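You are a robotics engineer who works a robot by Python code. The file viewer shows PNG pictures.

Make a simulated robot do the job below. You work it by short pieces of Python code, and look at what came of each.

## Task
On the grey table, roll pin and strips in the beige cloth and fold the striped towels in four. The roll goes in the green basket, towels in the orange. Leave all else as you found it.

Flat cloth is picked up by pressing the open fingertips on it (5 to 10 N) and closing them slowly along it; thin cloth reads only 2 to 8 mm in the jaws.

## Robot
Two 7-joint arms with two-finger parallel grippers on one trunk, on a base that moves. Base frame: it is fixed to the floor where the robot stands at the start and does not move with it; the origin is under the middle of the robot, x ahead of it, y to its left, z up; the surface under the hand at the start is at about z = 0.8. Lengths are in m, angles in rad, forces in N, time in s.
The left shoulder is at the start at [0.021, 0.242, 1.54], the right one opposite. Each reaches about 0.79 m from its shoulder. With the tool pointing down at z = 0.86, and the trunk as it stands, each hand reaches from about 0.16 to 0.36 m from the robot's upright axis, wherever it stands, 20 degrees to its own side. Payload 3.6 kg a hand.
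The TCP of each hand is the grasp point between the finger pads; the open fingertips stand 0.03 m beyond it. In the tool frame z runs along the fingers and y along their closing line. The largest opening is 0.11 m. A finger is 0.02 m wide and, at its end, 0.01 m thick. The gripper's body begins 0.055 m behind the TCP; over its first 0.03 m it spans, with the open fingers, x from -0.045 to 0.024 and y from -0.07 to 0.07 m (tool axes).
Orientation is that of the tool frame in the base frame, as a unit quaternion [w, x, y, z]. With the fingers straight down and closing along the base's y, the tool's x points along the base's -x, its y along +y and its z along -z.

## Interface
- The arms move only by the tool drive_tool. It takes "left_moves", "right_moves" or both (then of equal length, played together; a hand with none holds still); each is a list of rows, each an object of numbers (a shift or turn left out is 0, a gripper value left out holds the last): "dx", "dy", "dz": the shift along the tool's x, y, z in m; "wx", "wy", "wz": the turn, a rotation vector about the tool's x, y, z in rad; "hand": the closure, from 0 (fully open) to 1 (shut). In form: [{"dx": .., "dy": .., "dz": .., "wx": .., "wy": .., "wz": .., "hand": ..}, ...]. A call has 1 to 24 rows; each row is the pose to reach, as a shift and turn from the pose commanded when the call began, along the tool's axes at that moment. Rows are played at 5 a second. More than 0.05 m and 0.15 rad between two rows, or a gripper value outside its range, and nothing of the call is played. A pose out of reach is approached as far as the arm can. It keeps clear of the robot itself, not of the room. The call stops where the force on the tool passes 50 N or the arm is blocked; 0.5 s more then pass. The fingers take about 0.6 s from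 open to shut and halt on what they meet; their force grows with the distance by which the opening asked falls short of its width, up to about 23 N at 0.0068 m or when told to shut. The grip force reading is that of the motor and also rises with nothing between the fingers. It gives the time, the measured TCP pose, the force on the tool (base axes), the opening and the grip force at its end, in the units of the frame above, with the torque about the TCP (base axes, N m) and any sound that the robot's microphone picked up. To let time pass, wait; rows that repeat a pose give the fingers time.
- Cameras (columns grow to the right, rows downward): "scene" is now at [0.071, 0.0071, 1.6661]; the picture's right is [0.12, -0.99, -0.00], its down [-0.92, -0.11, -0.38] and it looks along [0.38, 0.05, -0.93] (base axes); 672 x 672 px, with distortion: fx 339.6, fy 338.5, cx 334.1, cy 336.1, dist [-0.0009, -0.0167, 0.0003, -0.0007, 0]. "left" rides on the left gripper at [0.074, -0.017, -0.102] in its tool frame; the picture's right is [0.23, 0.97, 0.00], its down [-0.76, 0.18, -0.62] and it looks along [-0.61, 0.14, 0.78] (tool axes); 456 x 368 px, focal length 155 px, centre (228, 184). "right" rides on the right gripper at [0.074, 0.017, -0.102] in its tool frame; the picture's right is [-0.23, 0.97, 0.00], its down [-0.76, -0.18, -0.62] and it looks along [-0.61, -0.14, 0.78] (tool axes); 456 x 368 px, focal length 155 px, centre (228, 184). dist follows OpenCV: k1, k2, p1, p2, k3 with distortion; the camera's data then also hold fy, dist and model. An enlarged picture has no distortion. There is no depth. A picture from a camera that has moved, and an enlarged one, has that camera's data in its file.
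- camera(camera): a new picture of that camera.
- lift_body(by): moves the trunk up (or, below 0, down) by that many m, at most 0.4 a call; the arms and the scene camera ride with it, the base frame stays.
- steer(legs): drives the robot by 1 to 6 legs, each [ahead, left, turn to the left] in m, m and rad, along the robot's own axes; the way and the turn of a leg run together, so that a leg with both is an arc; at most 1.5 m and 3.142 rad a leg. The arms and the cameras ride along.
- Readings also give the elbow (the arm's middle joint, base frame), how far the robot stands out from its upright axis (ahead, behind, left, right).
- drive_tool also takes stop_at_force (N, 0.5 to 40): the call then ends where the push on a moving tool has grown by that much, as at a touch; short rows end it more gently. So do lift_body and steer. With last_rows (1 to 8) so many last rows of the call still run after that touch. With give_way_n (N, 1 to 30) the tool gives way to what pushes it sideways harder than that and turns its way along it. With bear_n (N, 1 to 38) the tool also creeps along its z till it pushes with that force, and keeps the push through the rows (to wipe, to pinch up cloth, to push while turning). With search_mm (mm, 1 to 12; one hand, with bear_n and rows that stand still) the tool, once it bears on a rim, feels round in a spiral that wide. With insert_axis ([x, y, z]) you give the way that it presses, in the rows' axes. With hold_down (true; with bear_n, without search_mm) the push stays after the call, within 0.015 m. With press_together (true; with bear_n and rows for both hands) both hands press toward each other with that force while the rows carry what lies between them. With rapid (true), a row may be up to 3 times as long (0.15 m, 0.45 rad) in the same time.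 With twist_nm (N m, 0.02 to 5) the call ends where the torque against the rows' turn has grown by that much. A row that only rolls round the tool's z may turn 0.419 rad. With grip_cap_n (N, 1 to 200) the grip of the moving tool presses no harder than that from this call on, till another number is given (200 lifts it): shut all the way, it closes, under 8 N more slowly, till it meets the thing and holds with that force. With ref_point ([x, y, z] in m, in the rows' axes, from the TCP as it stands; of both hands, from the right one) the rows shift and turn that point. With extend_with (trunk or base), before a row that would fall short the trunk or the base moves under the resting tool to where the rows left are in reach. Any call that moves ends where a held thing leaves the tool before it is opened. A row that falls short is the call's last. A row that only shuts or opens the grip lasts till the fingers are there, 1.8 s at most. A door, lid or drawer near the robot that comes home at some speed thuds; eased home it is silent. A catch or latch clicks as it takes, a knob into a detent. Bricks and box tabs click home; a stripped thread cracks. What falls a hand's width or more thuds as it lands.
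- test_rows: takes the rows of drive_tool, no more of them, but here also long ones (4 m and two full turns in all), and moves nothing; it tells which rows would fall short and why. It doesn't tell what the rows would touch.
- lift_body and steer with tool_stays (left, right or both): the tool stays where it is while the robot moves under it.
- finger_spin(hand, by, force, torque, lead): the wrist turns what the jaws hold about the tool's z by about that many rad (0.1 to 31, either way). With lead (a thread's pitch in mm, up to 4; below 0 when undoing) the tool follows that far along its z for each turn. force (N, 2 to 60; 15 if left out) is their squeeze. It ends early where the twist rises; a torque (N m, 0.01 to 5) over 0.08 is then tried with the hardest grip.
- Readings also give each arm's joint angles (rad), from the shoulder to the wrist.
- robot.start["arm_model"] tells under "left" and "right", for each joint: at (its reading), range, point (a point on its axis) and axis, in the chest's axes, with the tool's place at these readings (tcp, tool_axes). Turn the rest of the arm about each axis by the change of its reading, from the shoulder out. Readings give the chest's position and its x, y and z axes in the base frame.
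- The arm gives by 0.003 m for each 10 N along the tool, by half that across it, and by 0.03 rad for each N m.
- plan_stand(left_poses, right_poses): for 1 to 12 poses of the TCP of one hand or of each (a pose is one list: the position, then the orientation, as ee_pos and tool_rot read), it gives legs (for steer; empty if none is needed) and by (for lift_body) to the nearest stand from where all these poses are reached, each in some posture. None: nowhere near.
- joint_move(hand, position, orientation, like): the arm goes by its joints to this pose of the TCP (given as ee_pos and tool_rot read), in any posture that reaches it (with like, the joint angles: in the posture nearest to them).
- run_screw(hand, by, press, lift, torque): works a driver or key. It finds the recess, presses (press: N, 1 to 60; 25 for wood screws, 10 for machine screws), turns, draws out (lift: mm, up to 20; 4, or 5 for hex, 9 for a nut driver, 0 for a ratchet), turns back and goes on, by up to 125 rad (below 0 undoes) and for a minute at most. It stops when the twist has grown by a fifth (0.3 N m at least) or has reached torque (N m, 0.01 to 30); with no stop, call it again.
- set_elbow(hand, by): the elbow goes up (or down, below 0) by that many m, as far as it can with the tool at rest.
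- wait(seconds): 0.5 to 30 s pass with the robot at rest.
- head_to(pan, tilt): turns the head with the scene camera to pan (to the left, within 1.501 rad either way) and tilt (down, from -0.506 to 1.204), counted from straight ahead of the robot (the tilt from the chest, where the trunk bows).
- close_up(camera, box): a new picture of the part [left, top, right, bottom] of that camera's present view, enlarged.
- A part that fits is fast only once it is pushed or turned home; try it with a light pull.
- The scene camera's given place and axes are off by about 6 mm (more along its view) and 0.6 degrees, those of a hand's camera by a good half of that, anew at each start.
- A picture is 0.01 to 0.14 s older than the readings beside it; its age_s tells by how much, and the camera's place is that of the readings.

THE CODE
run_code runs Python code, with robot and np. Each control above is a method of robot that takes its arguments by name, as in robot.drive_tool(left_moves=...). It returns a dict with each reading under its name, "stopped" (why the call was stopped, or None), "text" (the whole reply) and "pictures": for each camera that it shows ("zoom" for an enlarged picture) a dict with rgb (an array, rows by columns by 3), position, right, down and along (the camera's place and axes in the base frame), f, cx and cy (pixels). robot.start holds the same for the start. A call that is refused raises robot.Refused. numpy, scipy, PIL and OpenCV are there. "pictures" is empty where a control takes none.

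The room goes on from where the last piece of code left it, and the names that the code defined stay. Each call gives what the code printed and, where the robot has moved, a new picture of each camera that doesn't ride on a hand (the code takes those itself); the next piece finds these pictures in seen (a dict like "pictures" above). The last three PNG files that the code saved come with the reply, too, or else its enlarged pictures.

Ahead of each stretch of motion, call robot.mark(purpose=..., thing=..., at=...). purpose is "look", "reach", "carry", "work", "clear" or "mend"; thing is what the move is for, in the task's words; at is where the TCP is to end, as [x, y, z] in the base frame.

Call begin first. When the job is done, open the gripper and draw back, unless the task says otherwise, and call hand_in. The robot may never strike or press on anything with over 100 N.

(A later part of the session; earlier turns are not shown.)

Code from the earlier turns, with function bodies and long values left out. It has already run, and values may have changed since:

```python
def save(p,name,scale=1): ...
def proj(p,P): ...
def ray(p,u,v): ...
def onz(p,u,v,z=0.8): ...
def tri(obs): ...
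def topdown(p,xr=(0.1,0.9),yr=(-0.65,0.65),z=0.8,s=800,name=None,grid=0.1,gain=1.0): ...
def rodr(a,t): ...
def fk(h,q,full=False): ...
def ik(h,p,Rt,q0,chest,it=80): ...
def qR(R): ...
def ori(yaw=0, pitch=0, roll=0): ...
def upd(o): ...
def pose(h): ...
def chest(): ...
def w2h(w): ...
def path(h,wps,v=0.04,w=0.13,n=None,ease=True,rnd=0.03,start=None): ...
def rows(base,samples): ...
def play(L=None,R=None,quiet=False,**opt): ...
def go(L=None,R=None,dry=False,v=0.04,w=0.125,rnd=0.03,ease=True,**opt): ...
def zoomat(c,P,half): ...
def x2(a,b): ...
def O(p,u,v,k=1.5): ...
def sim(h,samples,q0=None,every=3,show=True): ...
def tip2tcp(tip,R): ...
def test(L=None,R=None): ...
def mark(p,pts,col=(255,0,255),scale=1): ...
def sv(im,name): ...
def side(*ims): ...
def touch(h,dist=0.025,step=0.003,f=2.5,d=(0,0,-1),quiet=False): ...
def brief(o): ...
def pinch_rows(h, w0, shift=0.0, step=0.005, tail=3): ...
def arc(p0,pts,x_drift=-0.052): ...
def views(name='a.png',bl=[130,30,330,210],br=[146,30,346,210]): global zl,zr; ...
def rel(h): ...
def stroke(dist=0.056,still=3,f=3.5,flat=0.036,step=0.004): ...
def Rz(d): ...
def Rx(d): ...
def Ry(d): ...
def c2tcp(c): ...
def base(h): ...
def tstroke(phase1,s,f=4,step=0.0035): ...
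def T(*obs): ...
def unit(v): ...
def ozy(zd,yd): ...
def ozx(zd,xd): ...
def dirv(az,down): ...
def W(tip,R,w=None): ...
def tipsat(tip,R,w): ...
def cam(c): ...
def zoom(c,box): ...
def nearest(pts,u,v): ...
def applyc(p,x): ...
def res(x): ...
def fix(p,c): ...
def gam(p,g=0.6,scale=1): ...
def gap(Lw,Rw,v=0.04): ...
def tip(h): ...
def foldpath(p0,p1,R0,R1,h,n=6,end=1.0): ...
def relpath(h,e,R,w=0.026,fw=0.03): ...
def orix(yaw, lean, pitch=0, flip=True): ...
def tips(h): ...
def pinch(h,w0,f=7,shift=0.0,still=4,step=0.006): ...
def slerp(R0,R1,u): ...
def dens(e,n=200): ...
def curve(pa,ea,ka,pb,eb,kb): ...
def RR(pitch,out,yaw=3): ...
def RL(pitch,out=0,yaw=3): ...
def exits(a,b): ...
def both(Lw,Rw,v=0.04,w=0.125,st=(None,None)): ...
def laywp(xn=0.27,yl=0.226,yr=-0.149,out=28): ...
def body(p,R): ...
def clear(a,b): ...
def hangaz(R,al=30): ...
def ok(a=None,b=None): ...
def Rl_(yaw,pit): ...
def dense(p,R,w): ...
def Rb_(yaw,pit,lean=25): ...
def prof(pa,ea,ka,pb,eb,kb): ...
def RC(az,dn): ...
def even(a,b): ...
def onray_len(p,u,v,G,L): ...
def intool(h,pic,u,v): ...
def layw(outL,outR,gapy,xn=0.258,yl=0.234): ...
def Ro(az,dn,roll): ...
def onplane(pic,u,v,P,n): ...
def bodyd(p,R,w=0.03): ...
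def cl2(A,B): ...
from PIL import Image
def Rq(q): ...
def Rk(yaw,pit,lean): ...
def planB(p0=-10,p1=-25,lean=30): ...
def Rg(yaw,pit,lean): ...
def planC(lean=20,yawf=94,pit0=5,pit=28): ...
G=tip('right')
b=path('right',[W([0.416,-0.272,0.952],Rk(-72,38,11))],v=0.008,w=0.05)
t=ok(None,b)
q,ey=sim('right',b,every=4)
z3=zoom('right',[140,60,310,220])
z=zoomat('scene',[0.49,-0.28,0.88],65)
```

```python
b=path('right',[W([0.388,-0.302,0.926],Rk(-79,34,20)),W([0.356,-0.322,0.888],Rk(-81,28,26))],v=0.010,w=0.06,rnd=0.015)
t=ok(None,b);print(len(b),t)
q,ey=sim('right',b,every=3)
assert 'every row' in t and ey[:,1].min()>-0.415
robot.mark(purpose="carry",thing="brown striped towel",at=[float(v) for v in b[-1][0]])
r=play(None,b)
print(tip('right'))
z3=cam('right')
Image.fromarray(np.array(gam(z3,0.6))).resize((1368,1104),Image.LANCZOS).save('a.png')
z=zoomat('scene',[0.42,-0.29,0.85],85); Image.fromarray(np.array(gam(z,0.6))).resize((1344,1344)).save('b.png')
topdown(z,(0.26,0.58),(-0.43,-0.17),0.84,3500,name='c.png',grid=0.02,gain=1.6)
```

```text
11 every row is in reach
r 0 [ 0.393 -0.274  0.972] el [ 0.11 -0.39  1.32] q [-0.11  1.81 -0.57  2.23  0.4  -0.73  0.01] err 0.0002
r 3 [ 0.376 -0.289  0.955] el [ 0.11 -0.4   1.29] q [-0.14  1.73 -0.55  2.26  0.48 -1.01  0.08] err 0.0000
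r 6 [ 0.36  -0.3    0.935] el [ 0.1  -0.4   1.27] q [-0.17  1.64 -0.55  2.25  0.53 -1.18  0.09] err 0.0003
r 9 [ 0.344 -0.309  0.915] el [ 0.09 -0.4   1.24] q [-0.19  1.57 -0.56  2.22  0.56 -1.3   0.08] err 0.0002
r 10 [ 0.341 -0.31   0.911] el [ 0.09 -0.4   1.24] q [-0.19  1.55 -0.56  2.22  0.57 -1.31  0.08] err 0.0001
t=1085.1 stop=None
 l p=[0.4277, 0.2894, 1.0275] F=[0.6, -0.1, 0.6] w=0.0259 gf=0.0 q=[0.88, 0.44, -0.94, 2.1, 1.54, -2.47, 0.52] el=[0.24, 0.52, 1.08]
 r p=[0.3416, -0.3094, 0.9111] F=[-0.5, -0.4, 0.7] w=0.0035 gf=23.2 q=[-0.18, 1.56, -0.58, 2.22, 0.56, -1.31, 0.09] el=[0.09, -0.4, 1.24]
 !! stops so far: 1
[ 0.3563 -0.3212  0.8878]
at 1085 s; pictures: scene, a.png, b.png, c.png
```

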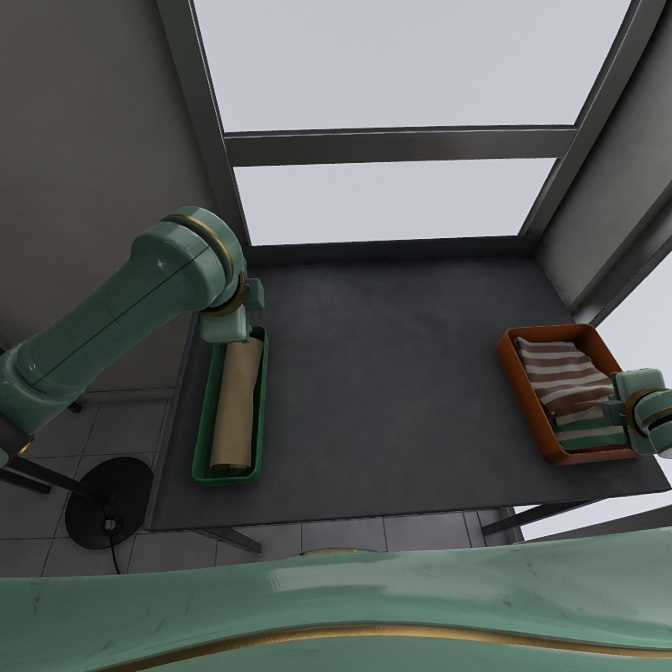

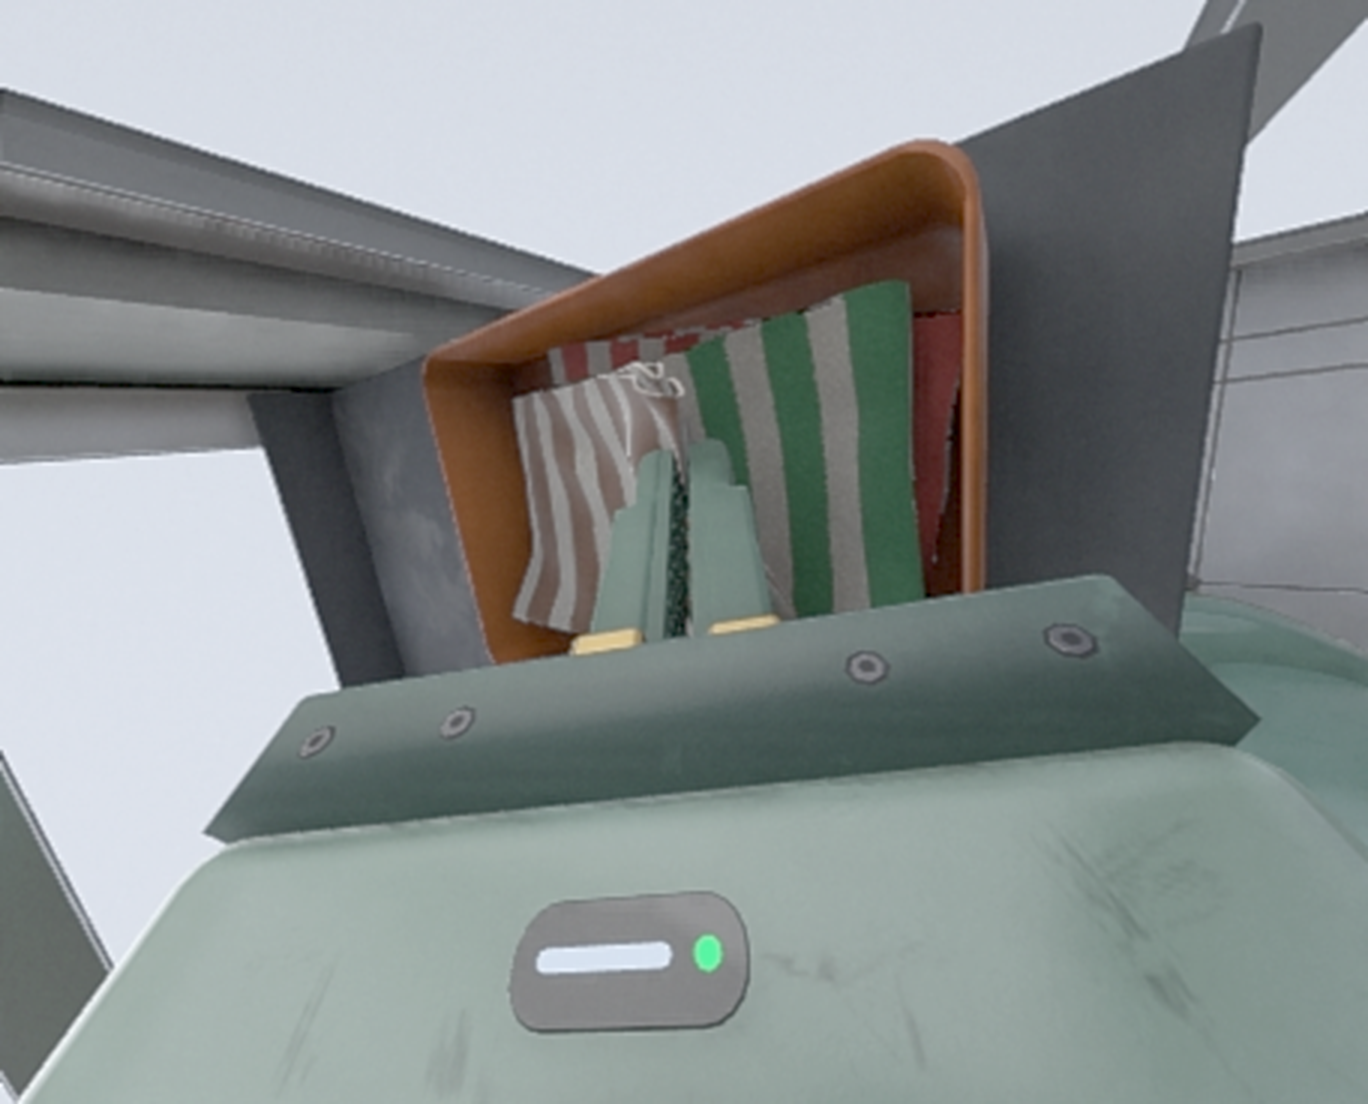

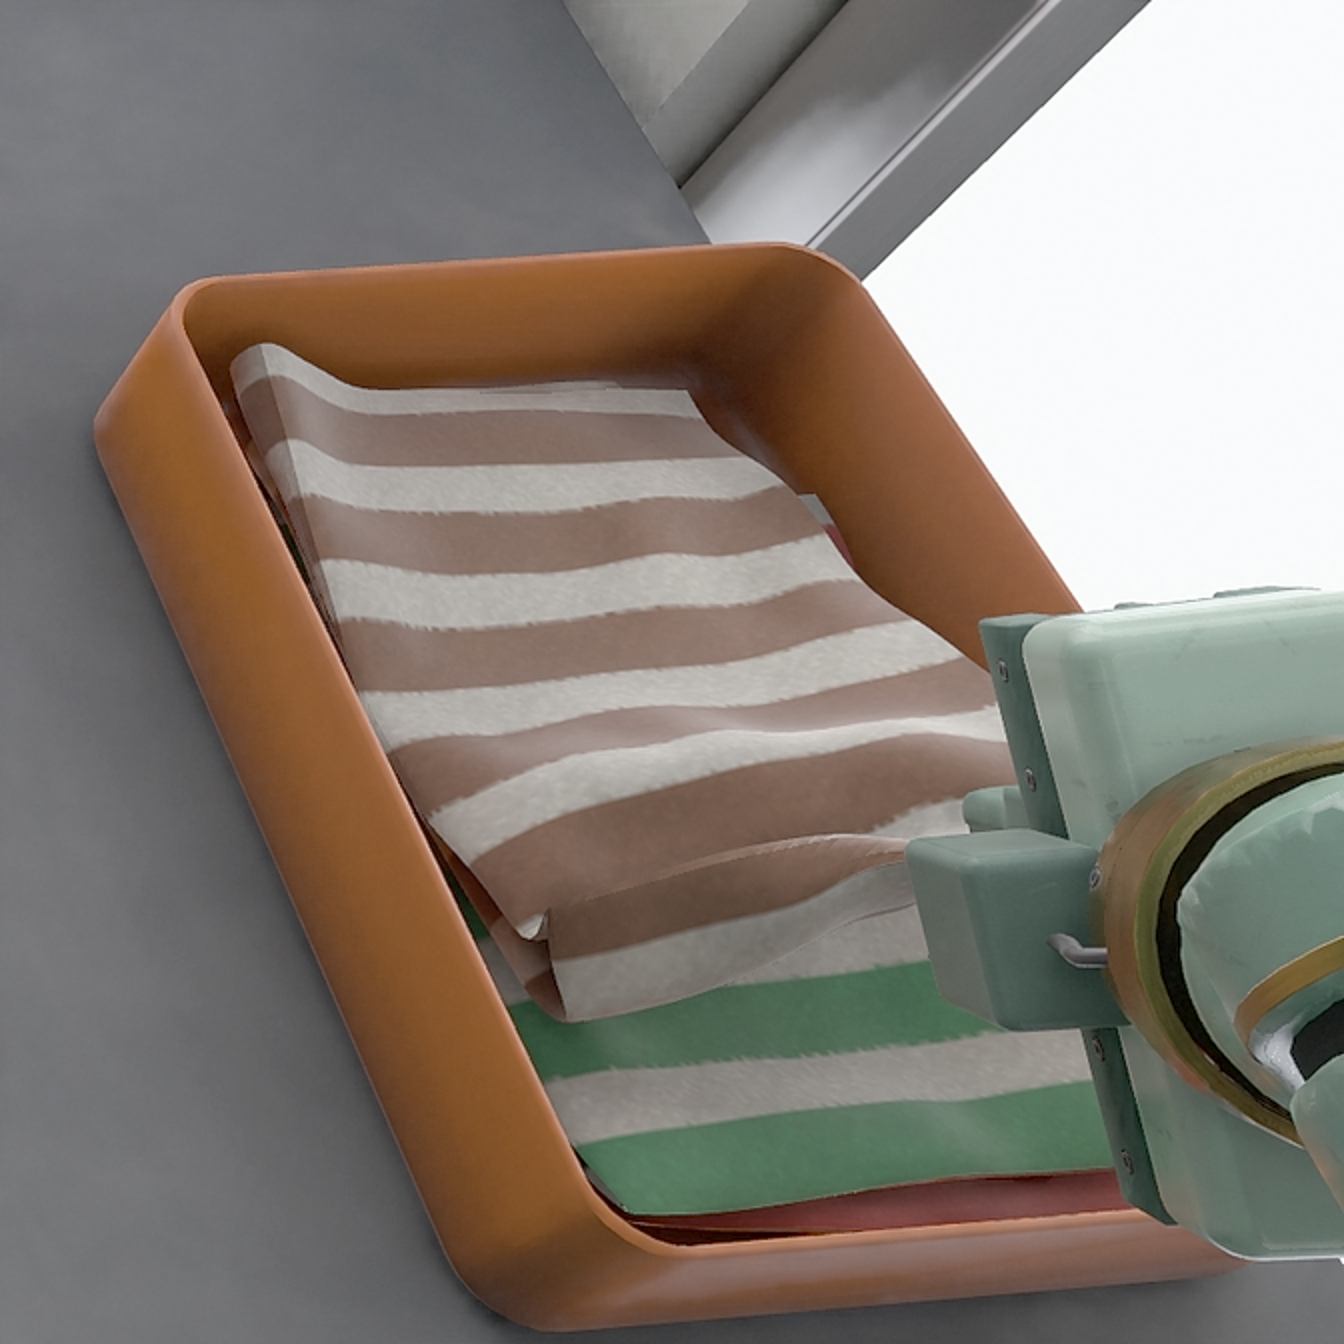

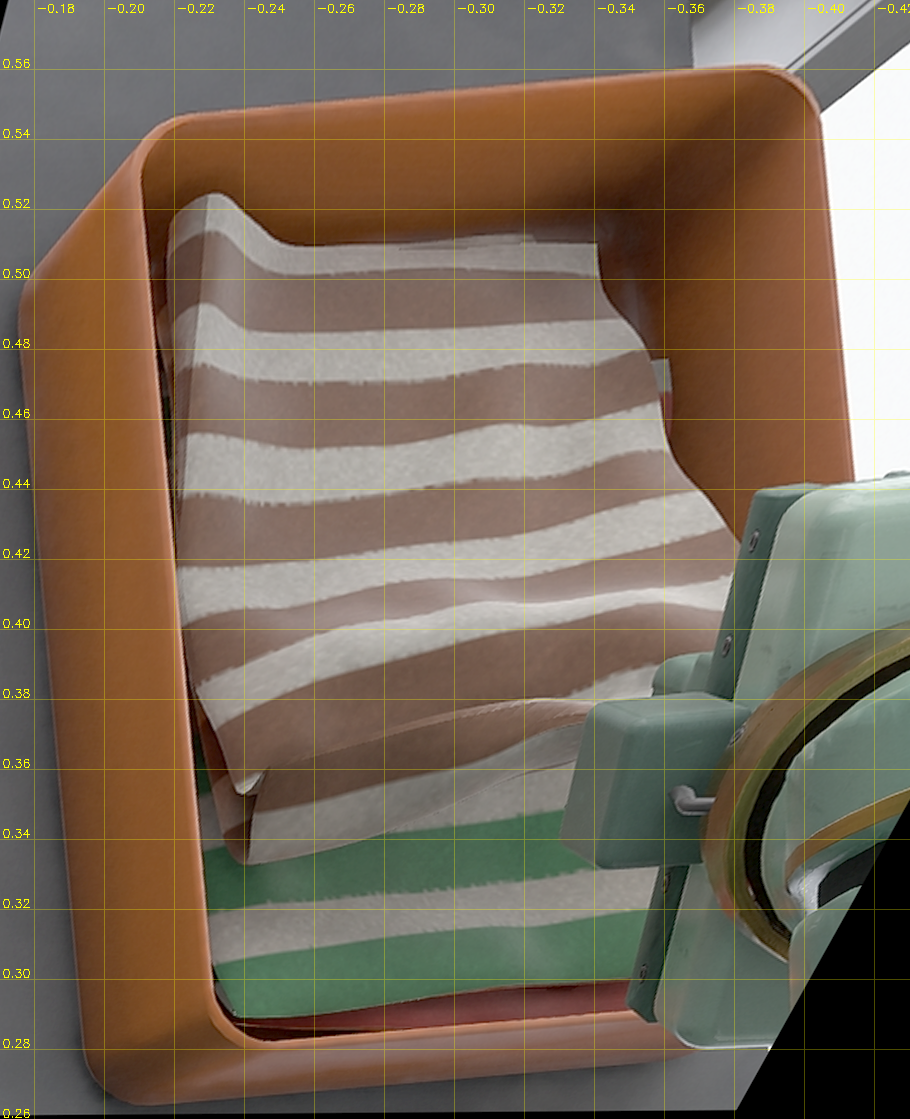

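```python
b=path('right',[W([0.341,-0.327,0.872],Rk(-82,27,28)),W([0.332,-0.331,0.856],Rk(-83,28,29))],v=0.008,w=0.06,rnd=0.008)
t=ok(None,b);print(len(b),t)
q,ey=sim('right',b,every=3)
assert 'every row' in t and ey[:,1].min()>-0.415
robot.mark(purpose="carry",thing="brown striped towel",at=[float(v) for v in b[-1][0]])
r=play(None,b,stop_at_force=4)
print(tip('right'))
z3=zoom('right',[140,70,340,230])
Image.fromarray(np.array(gam(z3,0.6))).resize((1368,1104),Image.LANCZOS).save('a.png')
z=zoomat('scene',[0.42,-0.29,0.85],85); Image.fromarray(np.array(gam(z,0.6))).resize((1344,1344)).save('b.png')
topdown(z,(0.26,0.58),(-0.43,-0.17),0.84,3500,name='c.png',grid=0.02,gain=1.6)
```

```text
6 every row is in reach
r 0 [ 0.338 -0.311  0.907] el [ 0.09 -0.4   1.24] q [-0.18  1.54 -0.58  2.21  0.55 -1.33  0.09] err 0.0001
r 3 [ 0.324 -0.315  0.889] el [ 0.08 -0.4   1.22] q [-0.2   1.48 -0.6   2.19  0.51 -1.39  0.13] err 0.0001
r 5 [ 0.318 -0.317  0.879] el [ 0.08 -0.39  1.21] q [-0.22  1.45 -0.62  2.17  0.47 -1.41  0.16] err 0.0001
t=1087.3 stop=None
 l p=[0.4276, 0.2894, 1.0275] F=[0.8, -0.4, 0.6] w=0.0259 gf=0.2 q=[0.88, 0.44, -0.94, 2.1, 1.54, -2.47, 0.52] el=[0.24, 0.52, 1.08]
 r p=[0.3175, -0.3186, 0.8787] F=[-0.7, -0.3, 0.8] w=0.0035 gf=22.6 q=[-0.22, 1.46, -0.62, 2.17, 0.47, -1.41, 0.17] el=[0.08, -0.39, 1.21]
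 !! stops so far: 1
[ 0.3314 -0.3325  0.856 ]
at 1088 s; pictures: scene, a.png, b.png, c.png
```

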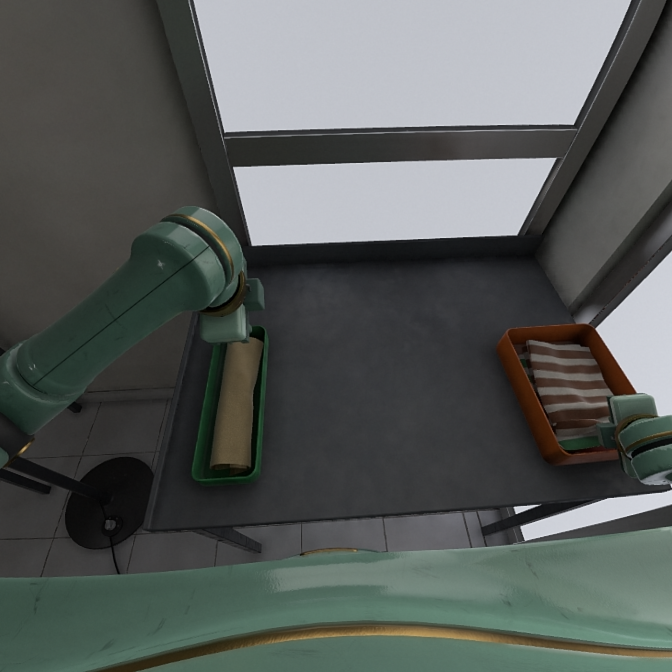

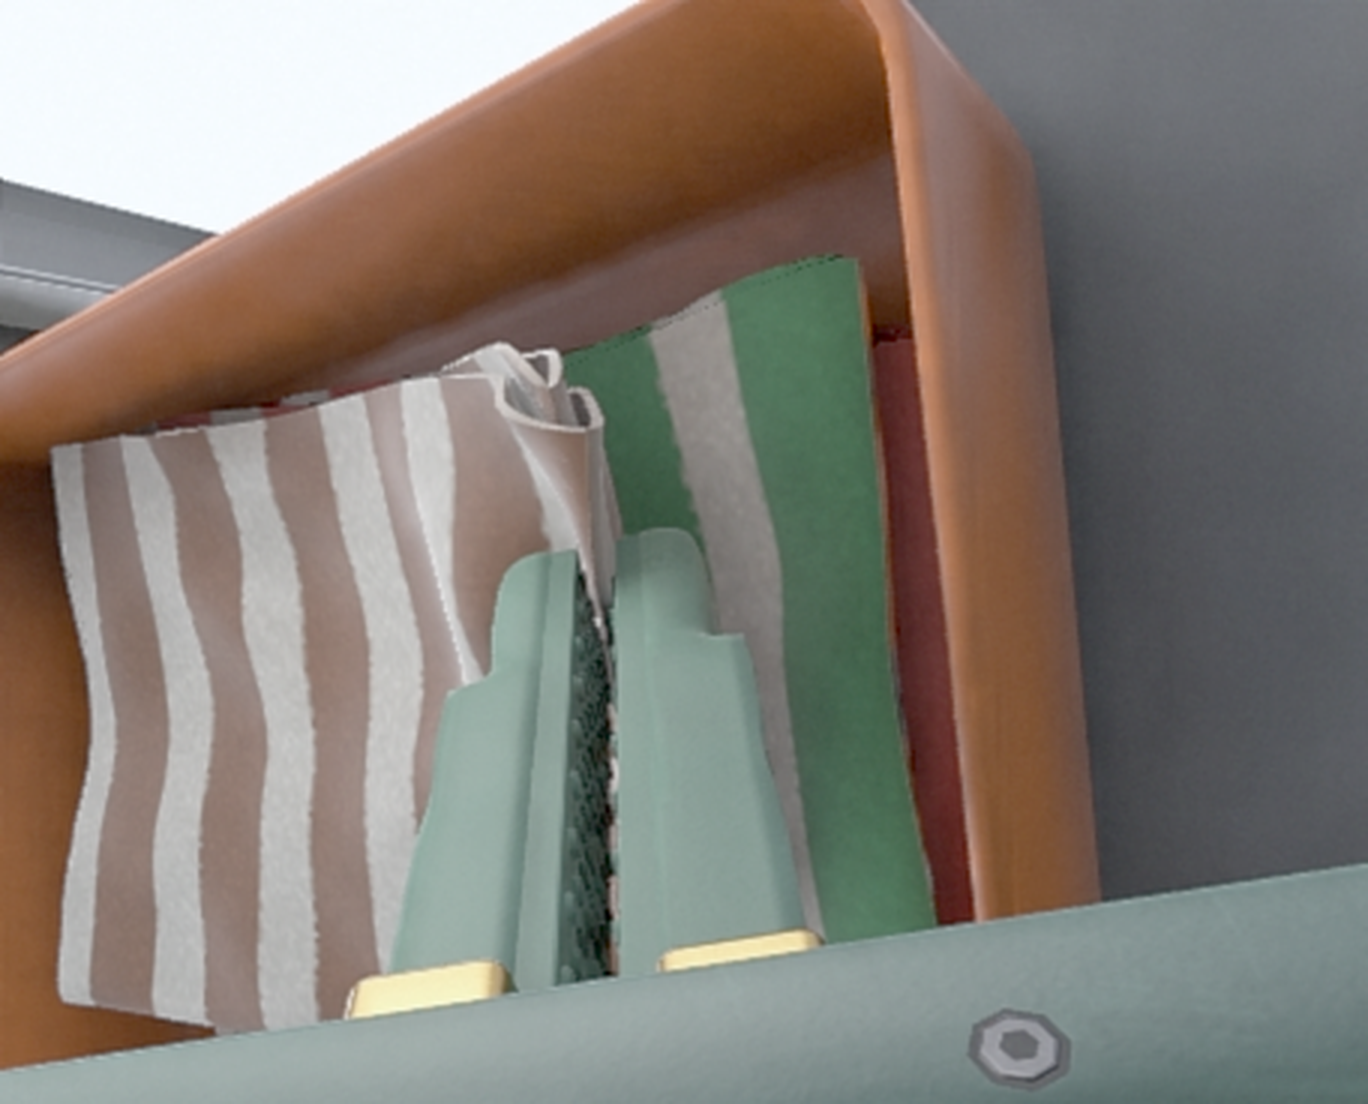

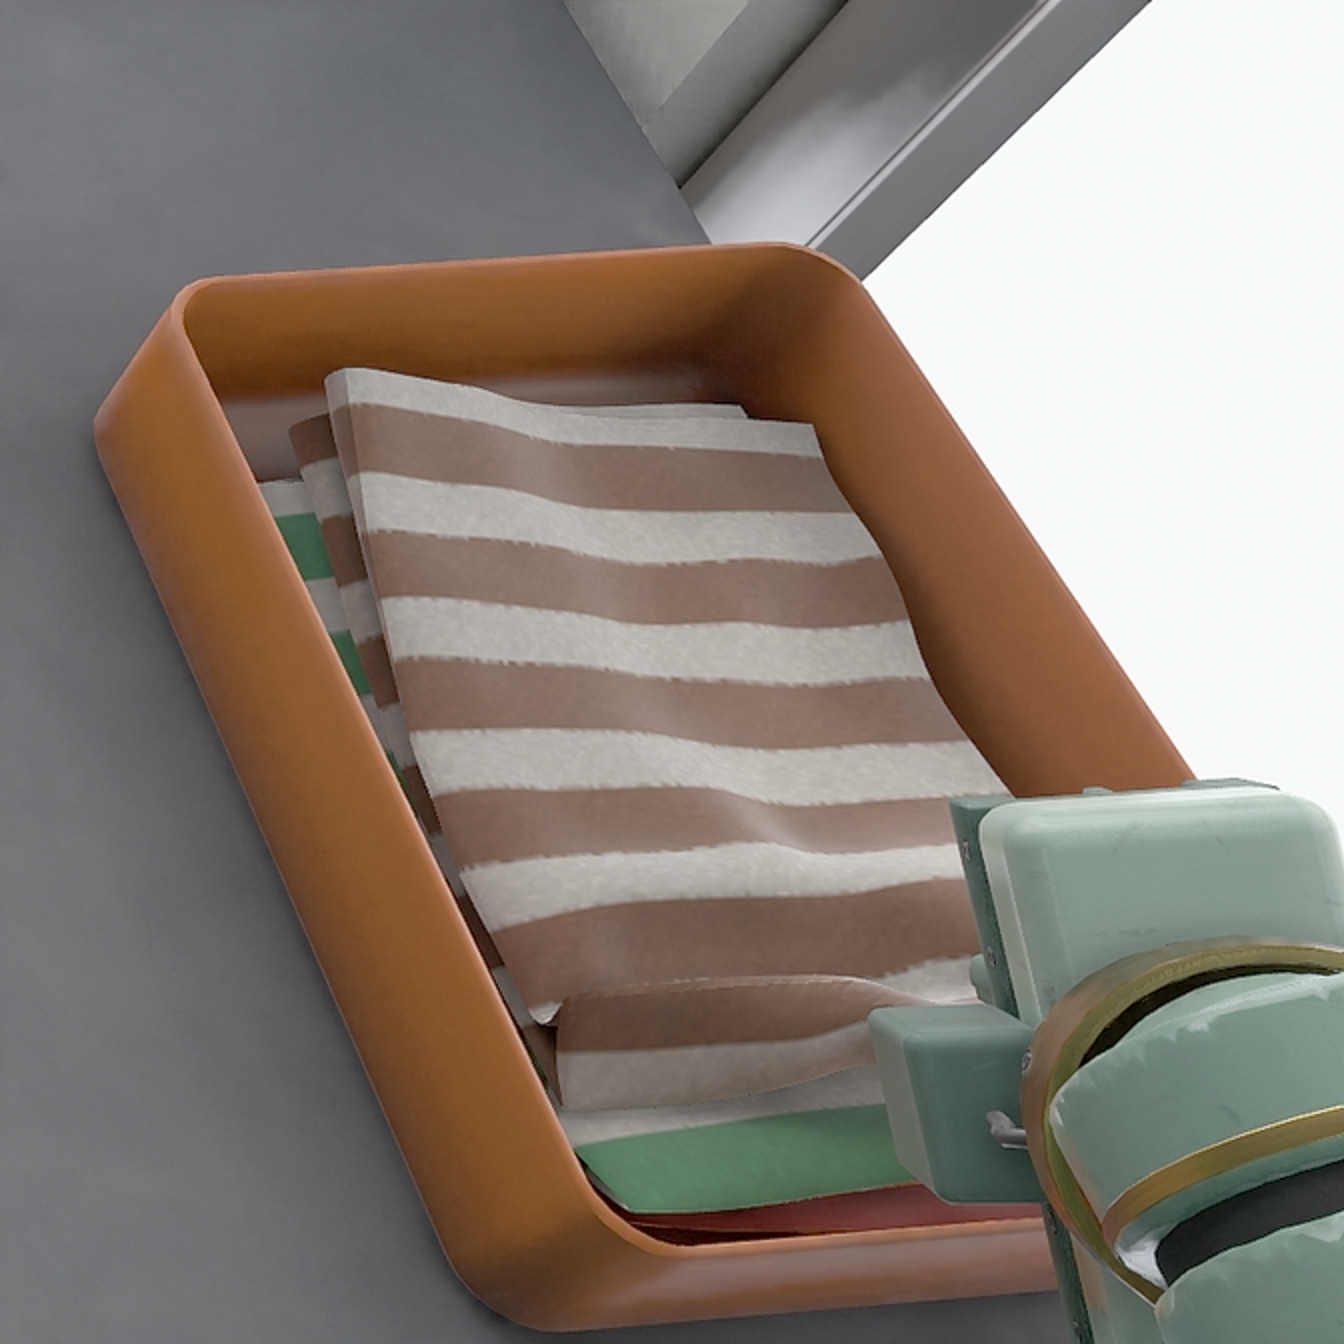

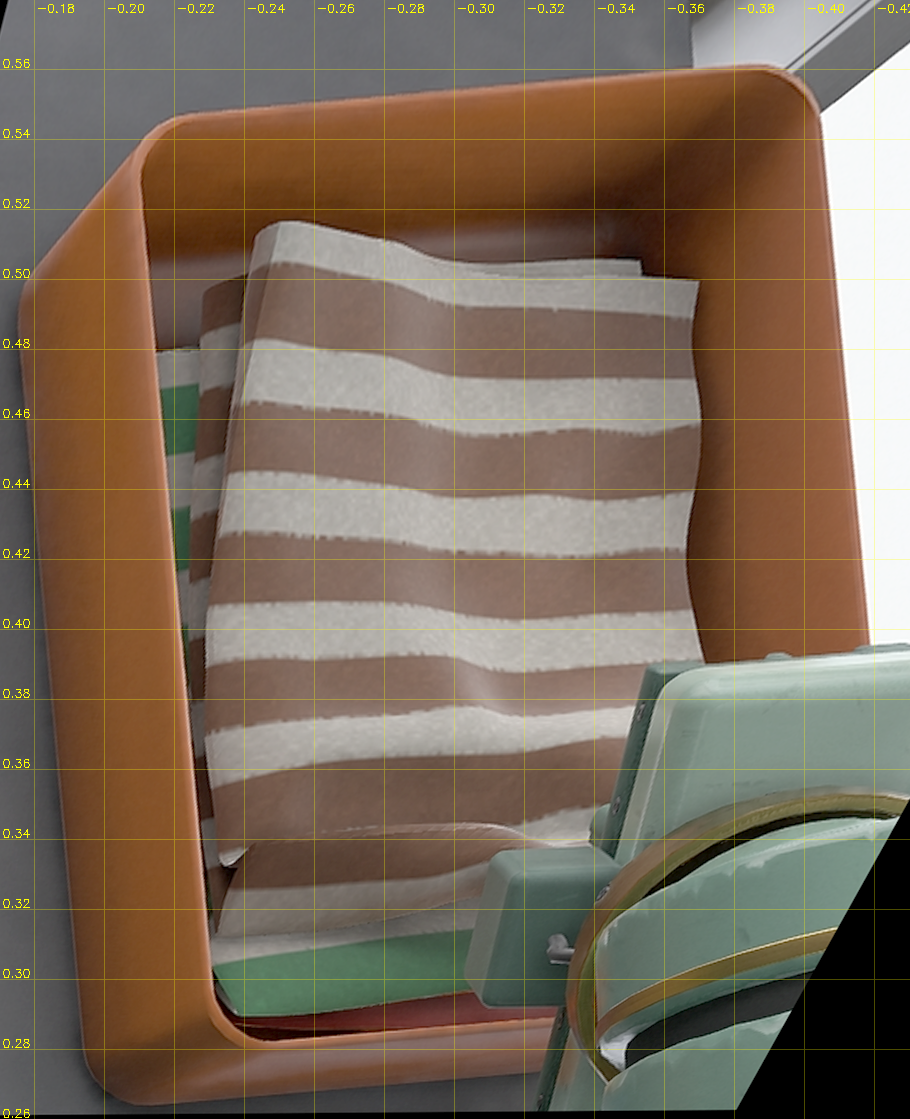

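```python
tp=tip('right'); Rn=pose('right')[1]
p0=pose('right')[0]
hh=w2h(0.018)
B=[(p0,Rn,w2h(0.012)),(p0,Rn,hh),(p0+np.array([-0.005,0.004,0.008]),Rn,hh),(p0+np.array([-0.011,0.009,0.02]),Rn,hh),(p0+np.array([-0.014,0.014,0.034]),Rn,hh)]
b2=path('right',[W([0.325,-0.30,0.915],Rk(-82,27,28),0.025),W([0.36,-0.275,0.945],Rk(-80,24,28),0.035)],v=0.018,start=B[-1],ease=False)
b=B+b2
t=ok(None,b);print(len(b),t)
q,ey=sim('right',b,every=3)
assert 'every row' in t and ey[:,1].min()>-0.415
robot.mark(purpose="clear",thing="brown striped towel",at=[float(v) for v in b[-1][0]])
r=play(None,b)
print(tip('right'))
z3=cam('right')
Image.fromarray(np.array(gam(z3,0.6))).resize((1368,1104),Image.LANCZOS).save('a.png')
z=zoomat('scene',[0.42,-0.29,0.85],85); Image.fromarray(np.array(gam(z,0.6))).resize((1344,1344)).save('b.png')
```

```text
10 every row is in reach
r 0 [ 0.318 -0.319  0.879] el [ 0.08 -0.39  1.21] q [-0.22  1.45 -0.62  2.17  0.47 -1.4   0.17] err 0.0000
r 3 [ 0.306 -0.31   0.899] el [ 0.09 -0.4   1.23] q [-0.25  1.53 -0.62  2.26  0.5  -1.46  0.25] err 0.0000
r 6 [ 0.316 -0.287  0.938] el [ 0.1  -0.4   1.25] q [-0.2   1.6  -0.56  2.38  0.66 -1.54  0.23] err 0.0000
r 9 [ 0.347 -0.262  0.969] el [ 0.09 -0.39  1.22] q [-0.06  1.46 -0.44  2.4   0.94 -1.75  0.02] err 0.0000
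t=1090.4 stop=None
 l p=[0.4276, 0.2893, 1.0273] F=[0.6, -0.4, 0.4] w=0.0259 gf=0.0 q=[0.88, 0.44, -0.94, 2.09, 1.54, -2.47, 0.52] el=[0.24, 0.52, 1.08]
 r p=[0.347, -0.261, 0.9686] F=[-1.2, -0.4, 1.2] w=0.0346 gf=0.1 q=[-0.1, 1.44, -0.38, 2.4, 0.95, -1.77, 0.01] el=[0.09, -0.39, 1.21]
 !! stops so far: 1
[ 0.3601 -0.2738  0.9448]
at 1090 s; pictures: scene, a.png, b.png
```

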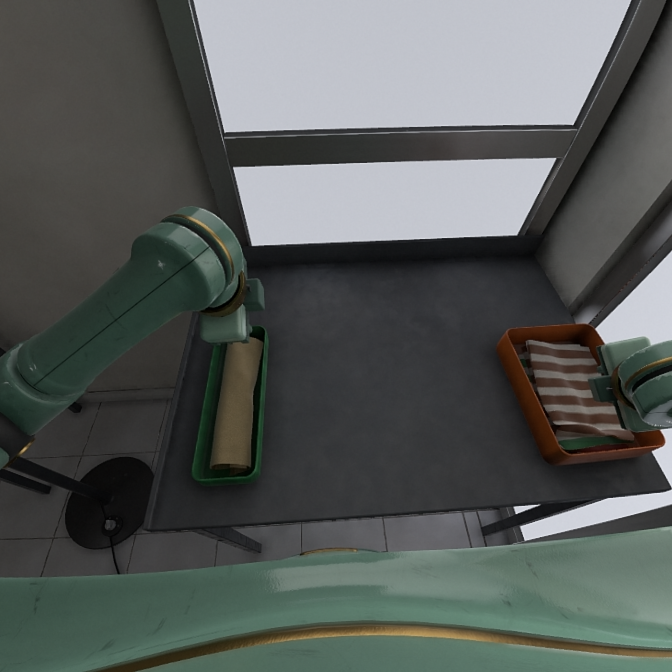

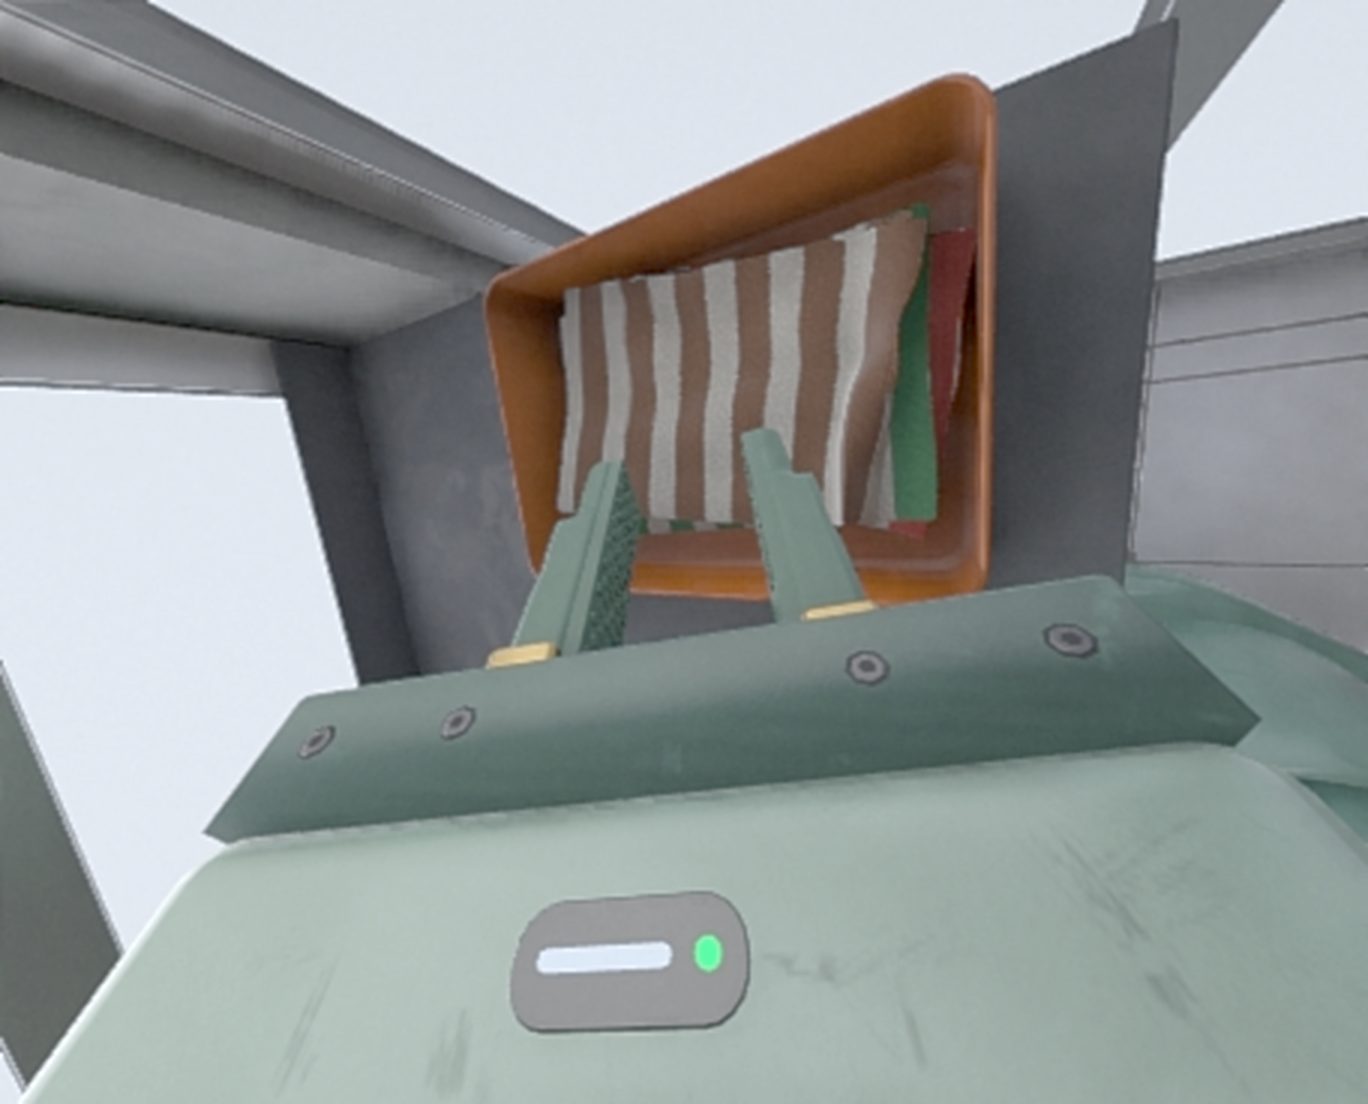

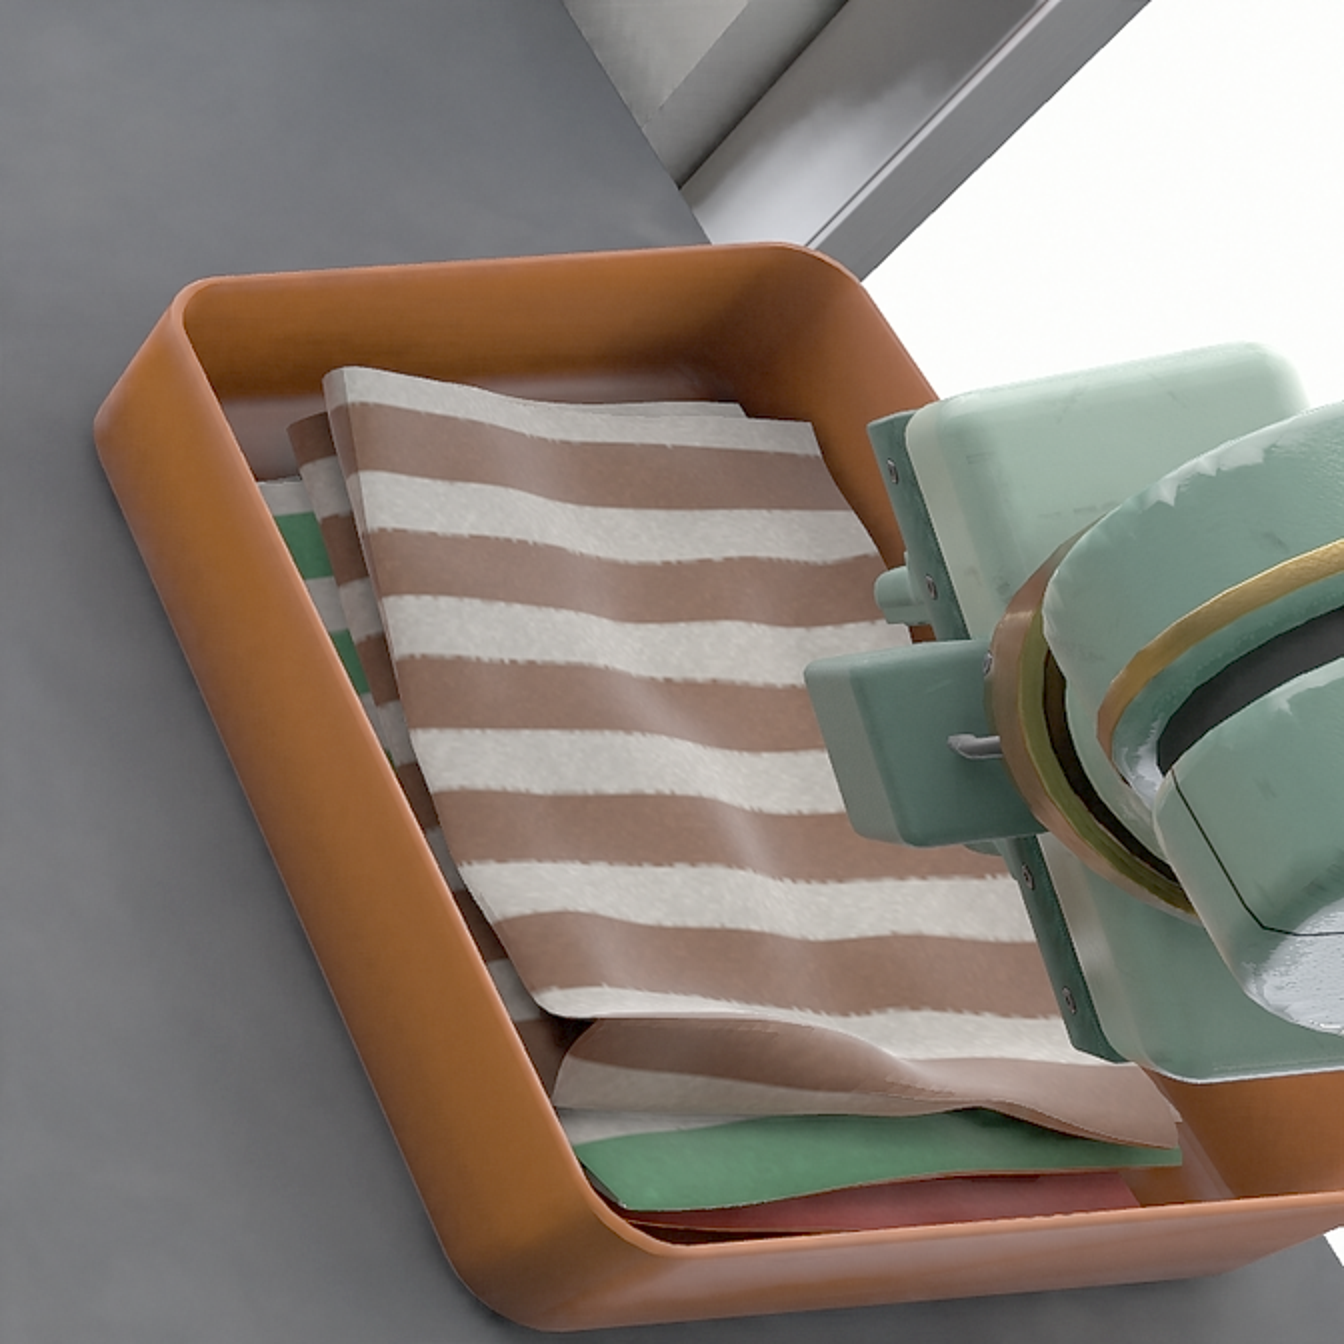

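```python
z3=zoom('right',[175,50,345,200])
Image.fromarray(np.array(gam(z3,0.6))).resize((1368,1104),Image.LANCZOS).save('a.png')
z4=zoom('scene',[535,400,595,460]); Image.fromarray(np.array(gam(z4,0.6))).resize((1344,1344)).save('b.png')
topdown(z3,(0.26,0.58),(-0.43,-0.17),0.835,3500,name='c.png',grid=0.02,gain=1.6)
```

```text
at 1090 s; pictures: a.png, b.png, c.png
```

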